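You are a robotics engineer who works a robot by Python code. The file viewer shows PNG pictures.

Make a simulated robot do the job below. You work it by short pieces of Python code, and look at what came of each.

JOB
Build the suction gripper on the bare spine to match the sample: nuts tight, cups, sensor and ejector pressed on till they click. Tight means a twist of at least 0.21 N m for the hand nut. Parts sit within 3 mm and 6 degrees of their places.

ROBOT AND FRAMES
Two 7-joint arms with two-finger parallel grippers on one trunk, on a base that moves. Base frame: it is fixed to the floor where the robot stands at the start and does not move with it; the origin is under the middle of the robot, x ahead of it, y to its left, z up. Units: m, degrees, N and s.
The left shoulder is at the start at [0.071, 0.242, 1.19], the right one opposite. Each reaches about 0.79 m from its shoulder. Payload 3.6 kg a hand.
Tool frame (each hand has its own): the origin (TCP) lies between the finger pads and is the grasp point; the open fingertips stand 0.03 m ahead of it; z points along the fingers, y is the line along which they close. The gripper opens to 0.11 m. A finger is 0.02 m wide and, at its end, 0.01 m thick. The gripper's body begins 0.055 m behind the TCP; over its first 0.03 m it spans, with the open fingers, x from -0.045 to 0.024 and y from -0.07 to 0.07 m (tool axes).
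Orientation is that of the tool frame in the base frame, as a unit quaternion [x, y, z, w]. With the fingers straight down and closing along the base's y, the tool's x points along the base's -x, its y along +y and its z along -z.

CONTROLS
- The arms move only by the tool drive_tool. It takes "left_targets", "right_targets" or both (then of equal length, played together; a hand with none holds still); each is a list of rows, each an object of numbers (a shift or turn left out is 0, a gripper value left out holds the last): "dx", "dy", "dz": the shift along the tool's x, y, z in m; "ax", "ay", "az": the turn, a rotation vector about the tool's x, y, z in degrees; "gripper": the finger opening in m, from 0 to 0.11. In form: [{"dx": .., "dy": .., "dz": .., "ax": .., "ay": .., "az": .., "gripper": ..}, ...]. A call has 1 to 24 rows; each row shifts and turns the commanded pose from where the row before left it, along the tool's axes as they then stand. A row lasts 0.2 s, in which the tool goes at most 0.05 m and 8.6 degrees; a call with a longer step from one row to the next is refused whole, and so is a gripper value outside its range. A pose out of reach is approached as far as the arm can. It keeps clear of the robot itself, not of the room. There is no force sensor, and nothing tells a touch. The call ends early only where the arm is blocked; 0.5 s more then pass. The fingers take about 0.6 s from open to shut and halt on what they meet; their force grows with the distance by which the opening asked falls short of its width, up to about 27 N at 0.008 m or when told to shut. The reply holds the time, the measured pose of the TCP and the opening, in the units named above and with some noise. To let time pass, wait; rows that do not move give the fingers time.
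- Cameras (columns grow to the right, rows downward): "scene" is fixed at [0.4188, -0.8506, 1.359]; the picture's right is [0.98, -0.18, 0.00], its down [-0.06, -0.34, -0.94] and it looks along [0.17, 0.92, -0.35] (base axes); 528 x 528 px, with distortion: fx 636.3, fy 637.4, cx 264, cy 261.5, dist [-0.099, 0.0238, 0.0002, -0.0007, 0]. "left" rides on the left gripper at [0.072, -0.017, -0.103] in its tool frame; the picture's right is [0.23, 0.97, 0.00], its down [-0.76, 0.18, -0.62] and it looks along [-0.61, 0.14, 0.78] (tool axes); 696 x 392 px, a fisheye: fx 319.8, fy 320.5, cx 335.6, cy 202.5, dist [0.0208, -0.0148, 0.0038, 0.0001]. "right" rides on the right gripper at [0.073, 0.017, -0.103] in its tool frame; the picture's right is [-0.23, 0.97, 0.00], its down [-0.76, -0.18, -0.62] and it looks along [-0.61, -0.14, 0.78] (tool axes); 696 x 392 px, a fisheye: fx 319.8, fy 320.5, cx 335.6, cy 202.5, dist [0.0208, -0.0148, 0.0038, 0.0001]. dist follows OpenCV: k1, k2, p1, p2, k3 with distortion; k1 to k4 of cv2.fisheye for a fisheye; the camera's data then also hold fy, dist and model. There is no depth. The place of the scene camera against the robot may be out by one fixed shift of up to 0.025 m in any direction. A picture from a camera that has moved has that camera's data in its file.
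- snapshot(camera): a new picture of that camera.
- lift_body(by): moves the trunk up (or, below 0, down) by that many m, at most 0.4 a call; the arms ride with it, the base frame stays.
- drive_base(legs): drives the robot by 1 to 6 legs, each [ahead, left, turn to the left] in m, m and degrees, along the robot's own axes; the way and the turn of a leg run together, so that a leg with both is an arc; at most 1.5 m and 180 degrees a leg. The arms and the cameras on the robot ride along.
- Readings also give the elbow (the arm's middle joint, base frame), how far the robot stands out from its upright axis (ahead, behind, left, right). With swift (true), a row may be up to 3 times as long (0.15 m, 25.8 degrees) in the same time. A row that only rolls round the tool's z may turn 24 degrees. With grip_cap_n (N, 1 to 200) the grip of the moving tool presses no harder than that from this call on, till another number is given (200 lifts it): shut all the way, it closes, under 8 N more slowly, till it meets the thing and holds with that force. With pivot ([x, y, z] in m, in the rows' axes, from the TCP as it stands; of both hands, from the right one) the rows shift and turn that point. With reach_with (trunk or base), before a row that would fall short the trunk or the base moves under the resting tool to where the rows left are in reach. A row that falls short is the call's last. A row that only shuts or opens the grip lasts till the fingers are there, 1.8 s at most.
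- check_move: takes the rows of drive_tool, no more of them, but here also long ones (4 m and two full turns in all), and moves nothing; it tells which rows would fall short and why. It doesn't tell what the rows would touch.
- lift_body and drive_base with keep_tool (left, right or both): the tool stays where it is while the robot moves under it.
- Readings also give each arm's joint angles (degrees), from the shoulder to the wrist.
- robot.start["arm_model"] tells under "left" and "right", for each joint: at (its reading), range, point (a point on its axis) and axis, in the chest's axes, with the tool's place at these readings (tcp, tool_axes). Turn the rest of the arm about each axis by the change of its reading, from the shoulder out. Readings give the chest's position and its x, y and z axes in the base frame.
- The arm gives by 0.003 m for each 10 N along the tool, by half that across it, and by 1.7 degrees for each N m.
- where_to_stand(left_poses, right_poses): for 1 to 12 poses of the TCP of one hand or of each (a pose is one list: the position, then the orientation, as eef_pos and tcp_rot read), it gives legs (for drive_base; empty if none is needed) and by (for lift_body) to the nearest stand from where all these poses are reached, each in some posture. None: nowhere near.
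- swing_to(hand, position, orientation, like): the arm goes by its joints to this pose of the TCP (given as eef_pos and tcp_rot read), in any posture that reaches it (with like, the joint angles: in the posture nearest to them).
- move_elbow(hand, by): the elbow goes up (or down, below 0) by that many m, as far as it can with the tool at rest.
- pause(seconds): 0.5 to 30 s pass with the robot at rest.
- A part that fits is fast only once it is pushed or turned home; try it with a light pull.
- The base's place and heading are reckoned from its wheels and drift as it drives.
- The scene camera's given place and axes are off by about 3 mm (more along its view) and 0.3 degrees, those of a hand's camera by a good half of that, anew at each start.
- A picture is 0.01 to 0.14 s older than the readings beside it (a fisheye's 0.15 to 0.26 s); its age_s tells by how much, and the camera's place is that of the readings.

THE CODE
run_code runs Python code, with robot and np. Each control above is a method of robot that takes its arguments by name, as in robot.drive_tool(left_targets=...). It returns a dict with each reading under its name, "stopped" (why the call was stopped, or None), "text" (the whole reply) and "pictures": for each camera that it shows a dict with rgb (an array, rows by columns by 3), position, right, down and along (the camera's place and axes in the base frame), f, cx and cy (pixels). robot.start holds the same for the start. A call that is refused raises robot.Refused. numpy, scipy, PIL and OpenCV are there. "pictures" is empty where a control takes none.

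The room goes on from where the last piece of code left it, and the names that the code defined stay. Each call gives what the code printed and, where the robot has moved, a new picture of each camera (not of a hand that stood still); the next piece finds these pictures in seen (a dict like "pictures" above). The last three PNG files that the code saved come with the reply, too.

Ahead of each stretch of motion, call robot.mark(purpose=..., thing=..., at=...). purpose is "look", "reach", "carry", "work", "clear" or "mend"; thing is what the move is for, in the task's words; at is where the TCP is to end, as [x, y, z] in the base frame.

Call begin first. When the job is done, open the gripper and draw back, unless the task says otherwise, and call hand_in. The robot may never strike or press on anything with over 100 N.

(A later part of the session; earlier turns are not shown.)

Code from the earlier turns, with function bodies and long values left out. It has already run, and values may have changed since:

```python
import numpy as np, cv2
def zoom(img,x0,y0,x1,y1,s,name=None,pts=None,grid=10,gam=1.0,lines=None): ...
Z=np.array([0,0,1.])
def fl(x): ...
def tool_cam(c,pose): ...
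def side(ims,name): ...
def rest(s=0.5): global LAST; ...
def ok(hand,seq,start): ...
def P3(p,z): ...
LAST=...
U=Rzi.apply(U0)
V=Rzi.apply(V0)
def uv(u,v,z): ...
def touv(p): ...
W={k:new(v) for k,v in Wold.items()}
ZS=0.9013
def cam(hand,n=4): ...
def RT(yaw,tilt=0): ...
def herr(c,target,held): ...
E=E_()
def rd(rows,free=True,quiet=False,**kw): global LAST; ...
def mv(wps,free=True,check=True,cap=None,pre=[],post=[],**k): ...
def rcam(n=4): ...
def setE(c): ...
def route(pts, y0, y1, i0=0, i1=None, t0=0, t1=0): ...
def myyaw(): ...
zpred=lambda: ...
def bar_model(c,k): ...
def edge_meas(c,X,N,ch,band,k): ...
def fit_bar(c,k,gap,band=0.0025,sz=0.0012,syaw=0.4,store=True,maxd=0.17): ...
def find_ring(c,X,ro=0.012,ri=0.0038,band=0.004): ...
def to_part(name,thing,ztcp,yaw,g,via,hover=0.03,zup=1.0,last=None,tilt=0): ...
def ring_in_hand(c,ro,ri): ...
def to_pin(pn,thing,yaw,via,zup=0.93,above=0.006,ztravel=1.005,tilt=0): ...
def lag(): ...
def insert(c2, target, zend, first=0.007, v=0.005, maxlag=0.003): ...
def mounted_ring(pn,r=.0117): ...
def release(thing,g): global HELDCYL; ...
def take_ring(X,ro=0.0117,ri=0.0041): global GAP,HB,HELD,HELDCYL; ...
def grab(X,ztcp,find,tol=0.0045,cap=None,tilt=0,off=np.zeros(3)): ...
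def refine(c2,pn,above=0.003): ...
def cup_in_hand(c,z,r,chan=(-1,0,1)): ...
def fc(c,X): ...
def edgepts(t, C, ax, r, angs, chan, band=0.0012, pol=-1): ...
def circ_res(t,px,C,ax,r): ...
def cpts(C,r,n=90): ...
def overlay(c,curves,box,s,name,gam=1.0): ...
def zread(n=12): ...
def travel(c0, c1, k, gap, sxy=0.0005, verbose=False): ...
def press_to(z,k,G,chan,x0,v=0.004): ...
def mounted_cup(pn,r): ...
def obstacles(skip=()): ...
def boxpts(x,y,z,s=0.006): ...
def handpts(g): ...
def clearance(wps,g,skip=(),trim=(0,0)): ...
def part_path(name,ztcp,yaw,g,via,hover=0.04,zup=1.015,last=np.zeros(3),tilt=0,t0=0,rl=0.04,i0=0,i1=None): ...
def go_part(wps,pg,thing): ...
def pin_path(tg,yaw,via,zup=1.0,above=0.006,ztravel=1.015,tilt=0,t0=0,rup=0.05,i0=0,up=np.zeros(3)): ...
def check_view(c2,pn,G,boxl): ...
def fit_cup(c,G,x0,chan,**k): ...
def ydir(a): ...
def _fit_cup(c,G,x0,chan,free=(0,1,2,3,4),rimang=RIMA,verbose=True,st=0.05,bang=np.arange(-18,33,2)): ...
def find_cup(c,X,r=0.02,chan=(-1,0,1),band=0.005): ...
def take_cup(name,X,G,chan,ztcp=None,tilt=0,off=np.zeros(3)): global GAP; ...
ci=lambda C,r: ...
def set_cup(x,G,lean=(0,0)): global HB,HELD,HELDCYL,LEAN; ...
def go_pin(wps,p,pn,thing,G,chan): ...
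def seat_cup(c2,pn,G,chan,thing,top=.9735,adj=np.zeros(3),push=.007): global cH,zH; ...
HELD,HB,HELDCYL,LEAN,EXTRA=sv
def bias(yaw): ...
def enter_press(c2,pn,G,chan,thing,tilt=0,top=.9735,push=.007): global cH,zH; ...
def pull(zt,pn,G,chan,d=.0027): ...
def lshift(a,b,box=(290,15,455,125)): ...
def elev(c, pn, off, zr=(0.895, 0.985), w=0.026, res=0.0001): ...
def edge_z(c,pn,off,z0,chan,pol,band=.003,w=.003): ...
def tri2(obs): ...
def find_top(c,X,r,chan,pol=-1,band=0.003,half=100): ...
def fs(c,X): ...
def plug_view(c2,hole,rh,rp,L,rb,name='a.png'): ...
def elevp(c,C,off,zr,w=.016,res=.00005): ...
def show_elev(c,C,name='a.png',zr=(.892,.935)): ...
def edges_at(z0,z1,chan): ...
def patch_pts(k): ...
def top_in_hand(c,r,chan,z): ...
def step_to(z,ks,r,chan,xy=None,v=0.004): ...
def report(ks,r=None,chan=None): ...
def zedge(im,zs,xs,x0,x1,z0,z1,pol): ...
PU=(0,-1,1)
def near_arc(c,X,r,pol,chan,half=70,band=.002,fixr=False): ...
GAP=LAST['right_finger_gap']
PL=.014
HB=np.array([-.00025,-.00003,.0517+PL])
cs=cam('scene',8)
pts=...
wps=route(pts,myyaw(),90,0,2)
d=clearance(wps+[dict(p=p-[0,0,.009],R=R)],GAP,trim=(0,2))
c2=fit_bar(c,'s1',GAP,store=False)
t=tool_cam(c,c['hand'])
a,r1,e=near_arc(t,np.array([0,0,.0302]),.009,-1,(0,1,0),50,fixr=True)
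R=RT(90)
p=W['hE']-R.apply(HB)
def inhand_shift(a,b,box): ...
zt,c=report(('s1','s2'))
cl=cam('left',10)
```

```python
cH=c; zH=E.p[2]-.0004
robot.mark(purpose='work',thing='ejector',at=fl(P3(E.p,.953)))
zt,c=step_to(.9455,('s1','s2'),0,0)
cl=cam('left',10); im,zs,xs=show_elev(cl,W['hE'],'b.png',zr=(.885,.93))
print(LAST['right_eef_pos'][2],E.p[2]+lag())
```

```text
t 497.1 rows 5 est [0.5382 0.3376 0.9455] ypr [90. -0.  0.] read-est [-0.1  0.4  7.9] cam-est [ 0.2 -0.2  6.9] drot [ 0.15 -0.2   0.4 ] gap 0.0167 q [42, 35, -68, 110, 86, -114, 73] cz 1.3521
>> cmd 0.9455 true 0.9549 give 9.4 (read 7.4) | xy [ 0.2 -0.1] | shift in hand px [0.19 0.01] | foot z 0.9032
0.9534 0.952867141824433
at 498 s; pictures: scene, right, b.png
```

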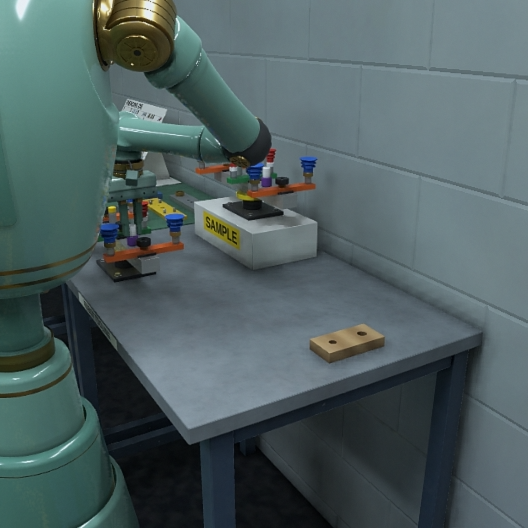

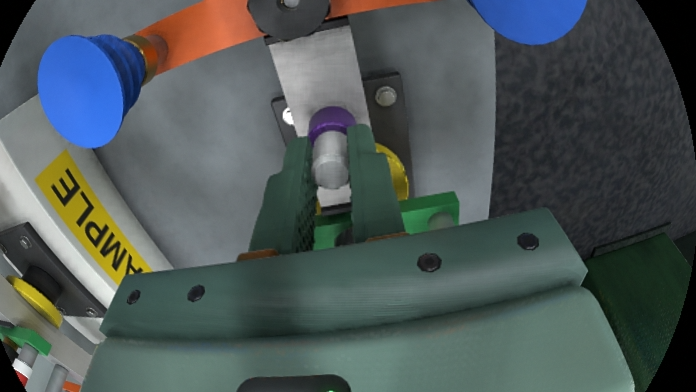

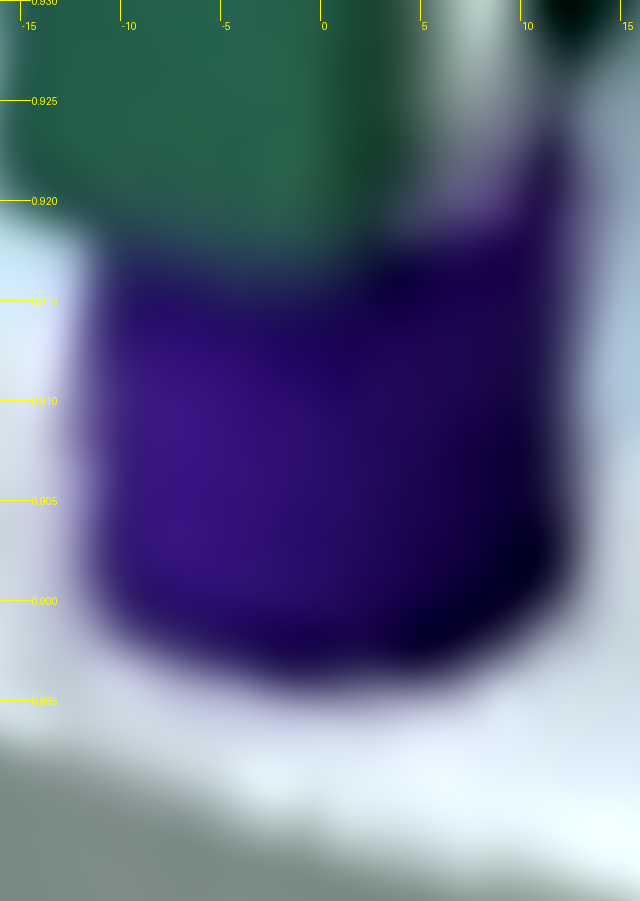

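```python
cH=c; zH=.9538
z1,c=step_to(.9553,('s1','s2'),0,0); print(LAST['right_eef_pos'][2],E.p[2]+lag())
```

```text
t 498.5 rows 3 est [0.5382 0.3376 0.9553] ypr [90. -0.  0.] read-est [-0.   0.4 -1.9] cam-est [ 0.3 -0.2 -2.9] drot [ 0.18 -0.1   0.4 ] gap 0.0167 q [42, 35, -68, 110, 86, -113, 74] cz 1.3522
>> cmd 0.9553 true 0.9538 give -1.5 (read -2.4) | xy [-0. -0.] | shift in hand px [-0.18  0.06] | foot z 0.9021
0.9534 0.9528734889383815
at 499 s; pictures: scene
```

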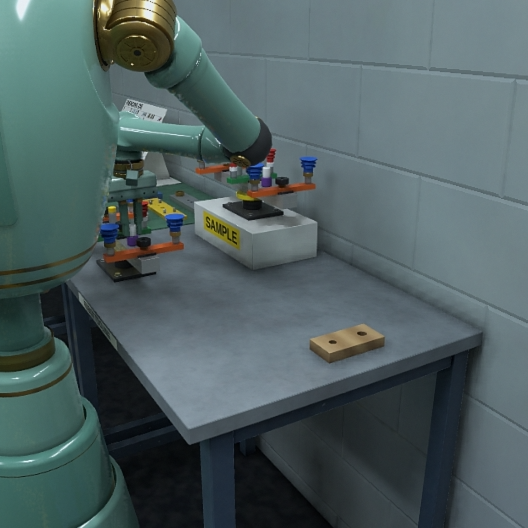

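```python
end=uv(.72,.08,1.05)
robot.mark(purpose='clear',thing='ejector',at=fl(end)); rd([dict(gripper=.045)],free=False,quiet=True); HELDCYL=[]
pe=touv(W['hE']); EXTRA.append((pe[0],pe[1],.0092,ZS,.947)); EXTRA.append((pe[0],pe[1],.0128,ZS,.924))
pts=[dict(p=P3(E.p,1.04),r=0.03,g=.045),dict(p=uv(.67,.21,1.045),r=0.08,g=.06),dict(p=end,g=.06)]
wps=route(pts,myyaw(),90)
d=clearance(wps,.045,trim=(1,0)); assert d>.008
mv(wps); rest()
cl=cam('left',12); cs=cam('scene',12)
im=zoom(cl['rgb'],190,15,460,200,5,None,grid=1000,gam=.8).rotate(180); im.save('a.png')
side([zoom(cs['rgb'],90,175,200,290,7,gam=.8),zoom(cs['rgb'],190,130,325,230,7,gam=.8)],'b.png')
```

```text
12 rows; nearest: [('spine', 0.54, 0.34, 13, 'row', 1, [0.0, -0.02, 0.02]), ('spine', 0.61, 0.27, 39, 'row', 4, [0.01, -0.03, 0.03]), ('spine', 0.52, 0.23, 40, 'row', 1, [-0.01, -0.02, 0.03]), ('spine', 0.47, 0.27, 45, 'row', 1, [0.01, 0.04, 0.0]), ('spine', 0.49, 0.41, 45, 'row', 1, [-0.01, 0.04, 0.0])]
t 502.3 rows 12 est [0.7196 0.0794 1.0497] ypr [90.05  0.11  0.01] read-est [ 0.  -0.4 -0.4] cam-est [-0.7 -0.7 -0. ] drot [0.22 0.09 0.11] gap 0.0597 q [26, 107, -61, 135, 91, -62, 26] cz 1.3523
at 503 s; pictures: scene, right, a.png, b.png
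```

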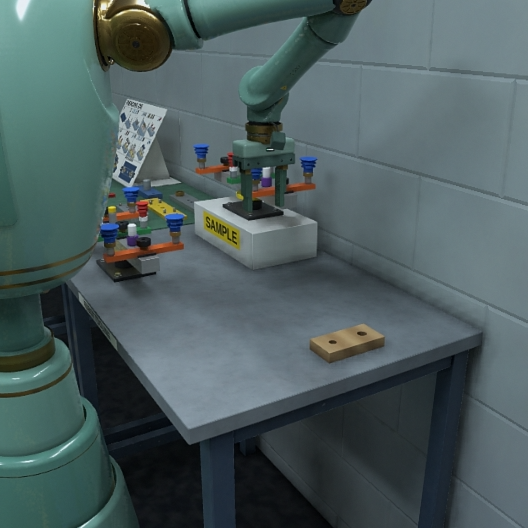

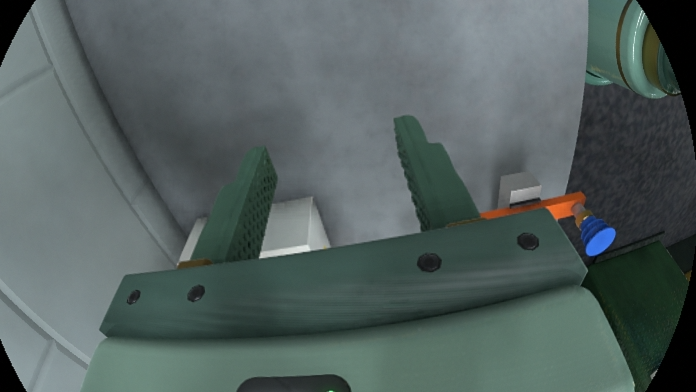

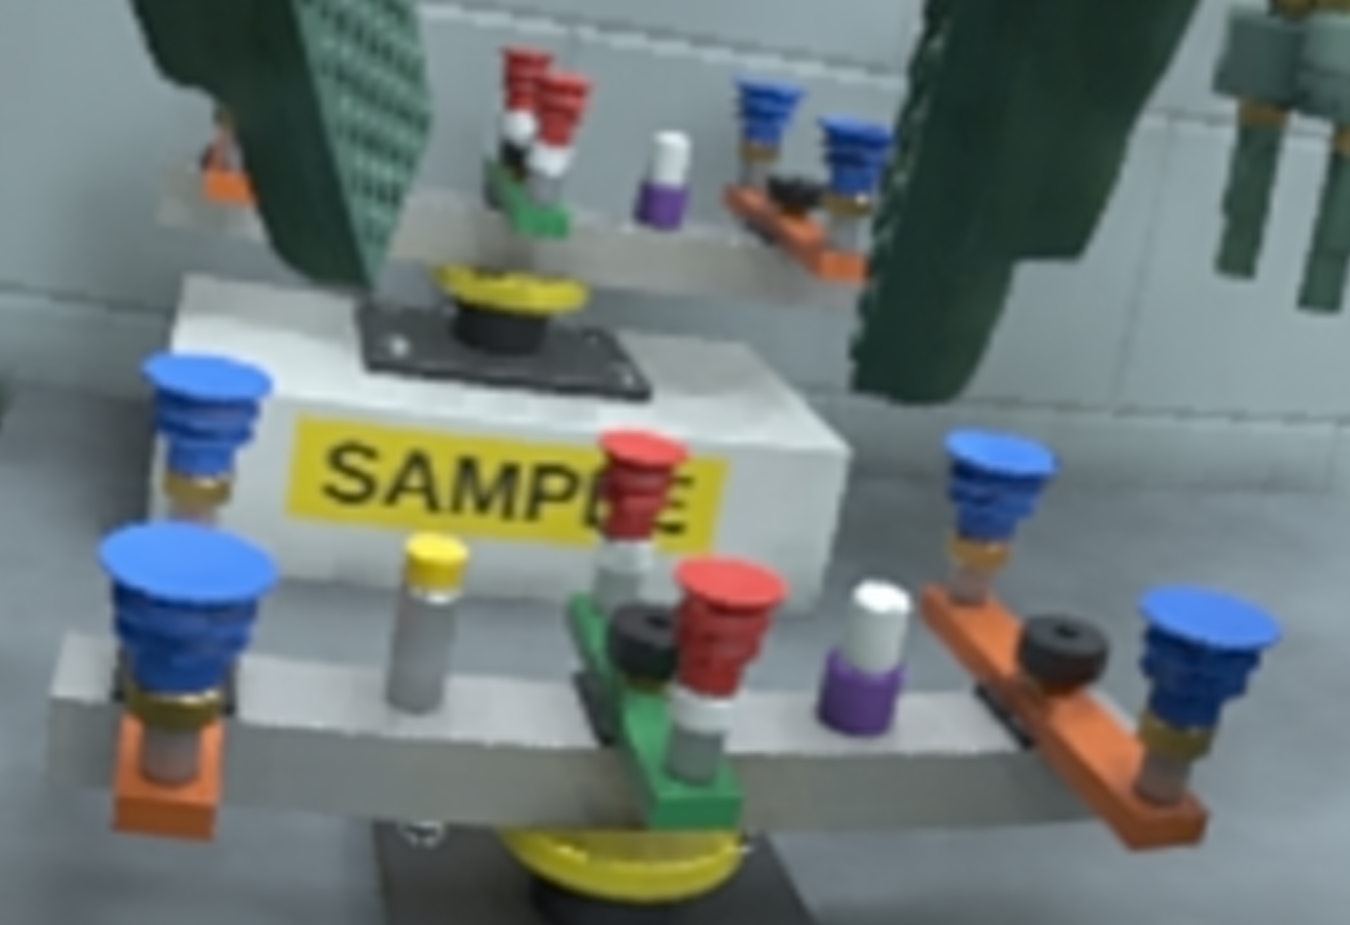

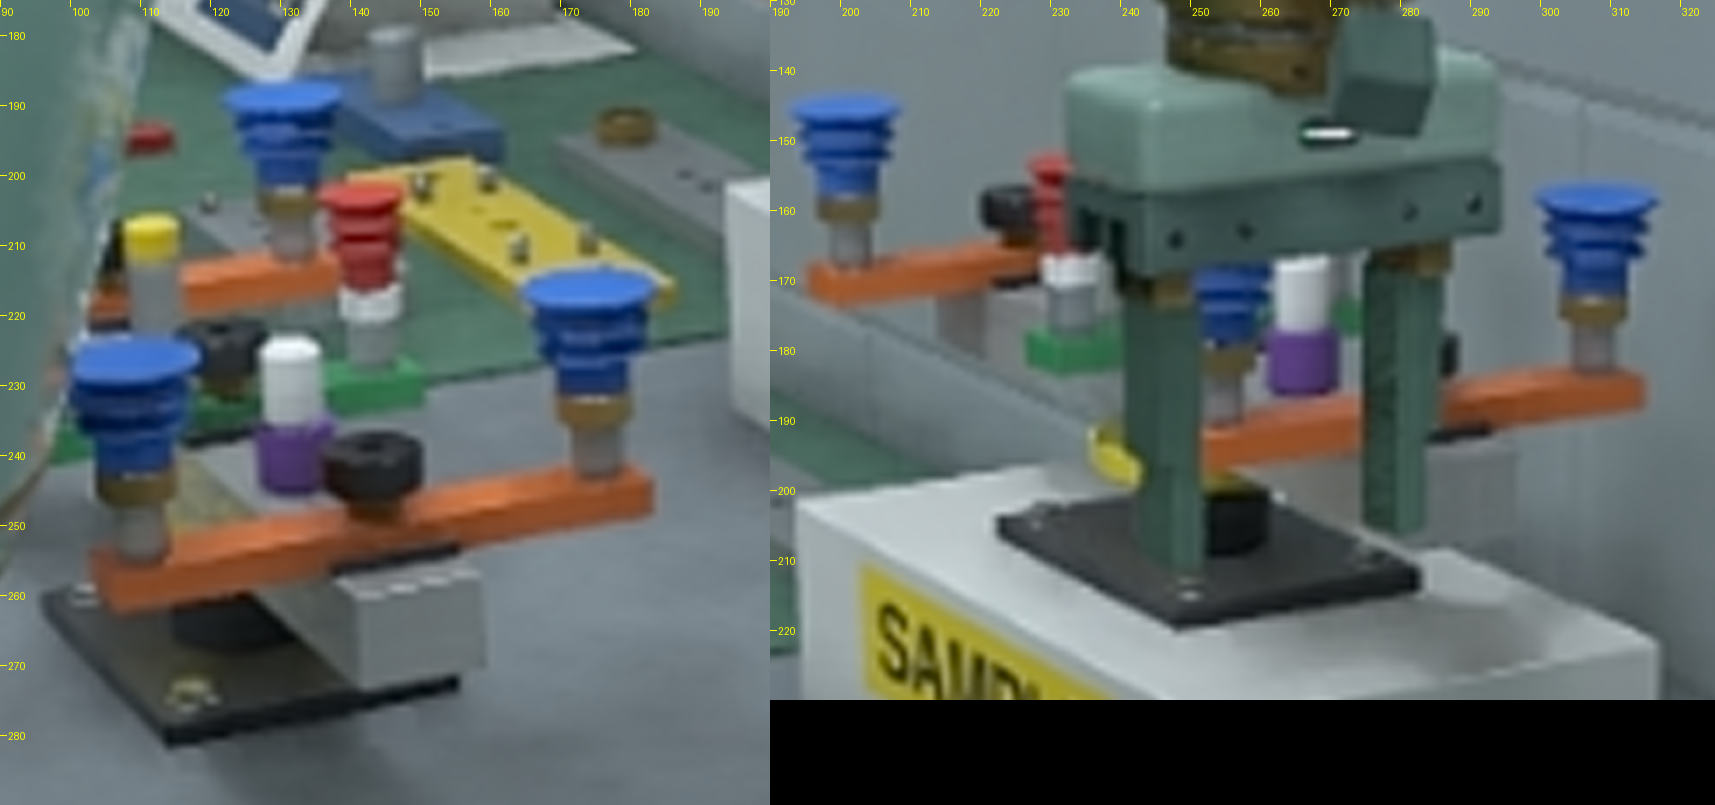

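```python
print('gaps',LAST['left_finger_gap'],LAST['right_finger_gap'],'left tcp',touv(LAST['left_eef_pos']),'right',touv(LAST['right_eef_pos']))
for pn in ('p1n','p1f','p3n','p3f'):
    print(pn,'ring bottom',edge_z(cl,pn,.0117,.931,(0,1,-1),1),'neck bottom',edge_z(cl,pn,.0111,.941,(-1,0,1),1),'rim near',edge_z(cl,pn,.0208,.971,(0,0.5,1),1),'rim far',edge_z(cl,pn,-.0208,.972,(-1,0,1),-1))
for pn in ('p2n','p2f'):
    print(pn,'neck bottom',edge_z(cl,pn,.0082,.941,(1,-1,0),1),'rim near',edge_z(cl,pn,.0148,.971,(1,0,0),1),'rim far',edge_z(cl,pn,-.0148,.972,(1,-1,0),-1))
for h,r in (('hS',.009),('hE',.0127)):
    im,zs,xs=elevp(cl,W[h],0,(.88,.965),w=.03)
    n=(zedge(im,zs,xs,-.028,-.018,.883,.899,-1)+zedge(im,zs,xs,.018,.028,.881,.896,-1))/2; f=(zedge(im,zs,xs,-.028,-.018,.905,.921,1)+zedge(im,zs,xs,.018,.028,.902,.918,1))/2
    ft=zedge(im,zs,xs,-.003,.001,.892,.902,1); d=np.array(cl['position'])-W[h]; tn=d[2]/np.hypot(*d[:2])
    print(h,'spine top',round((n+f)/2,1),'foot',round(ft+r*1e3*tn,1))
```

```text
gaps 0.0424 0.0597 left tcp [0.231  0.5176 1.1249] right [0.7197 0.0792 1.0492]
p1n ring bottom 931.85 neck bottom 941.7 rim near 972.75 rim far 973.0
p1f ring bottom 931.5 neck bottom 941.3 rim near 972.05 rim far 973.25
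p3n ring bottom 930.75 neck bottom 940.9 rim near 971.25 rim far 972.5
p3f ring bottom 928.45 neck bottom 940.75 rim near 970.9 rim far 971.9
p2n neck bottom 941.45 rim near 972.0 rim far 972.2
p2f neck bottom 941.85 rim near 972.0 rim far 972.3
hS spine top 899.3 foot 900.5
hE spine top 899.9 foot 901.7
at 503 s; pictures: none, as the robot has not moved
```

Request:
hand_in()

```text
Handed in.
```

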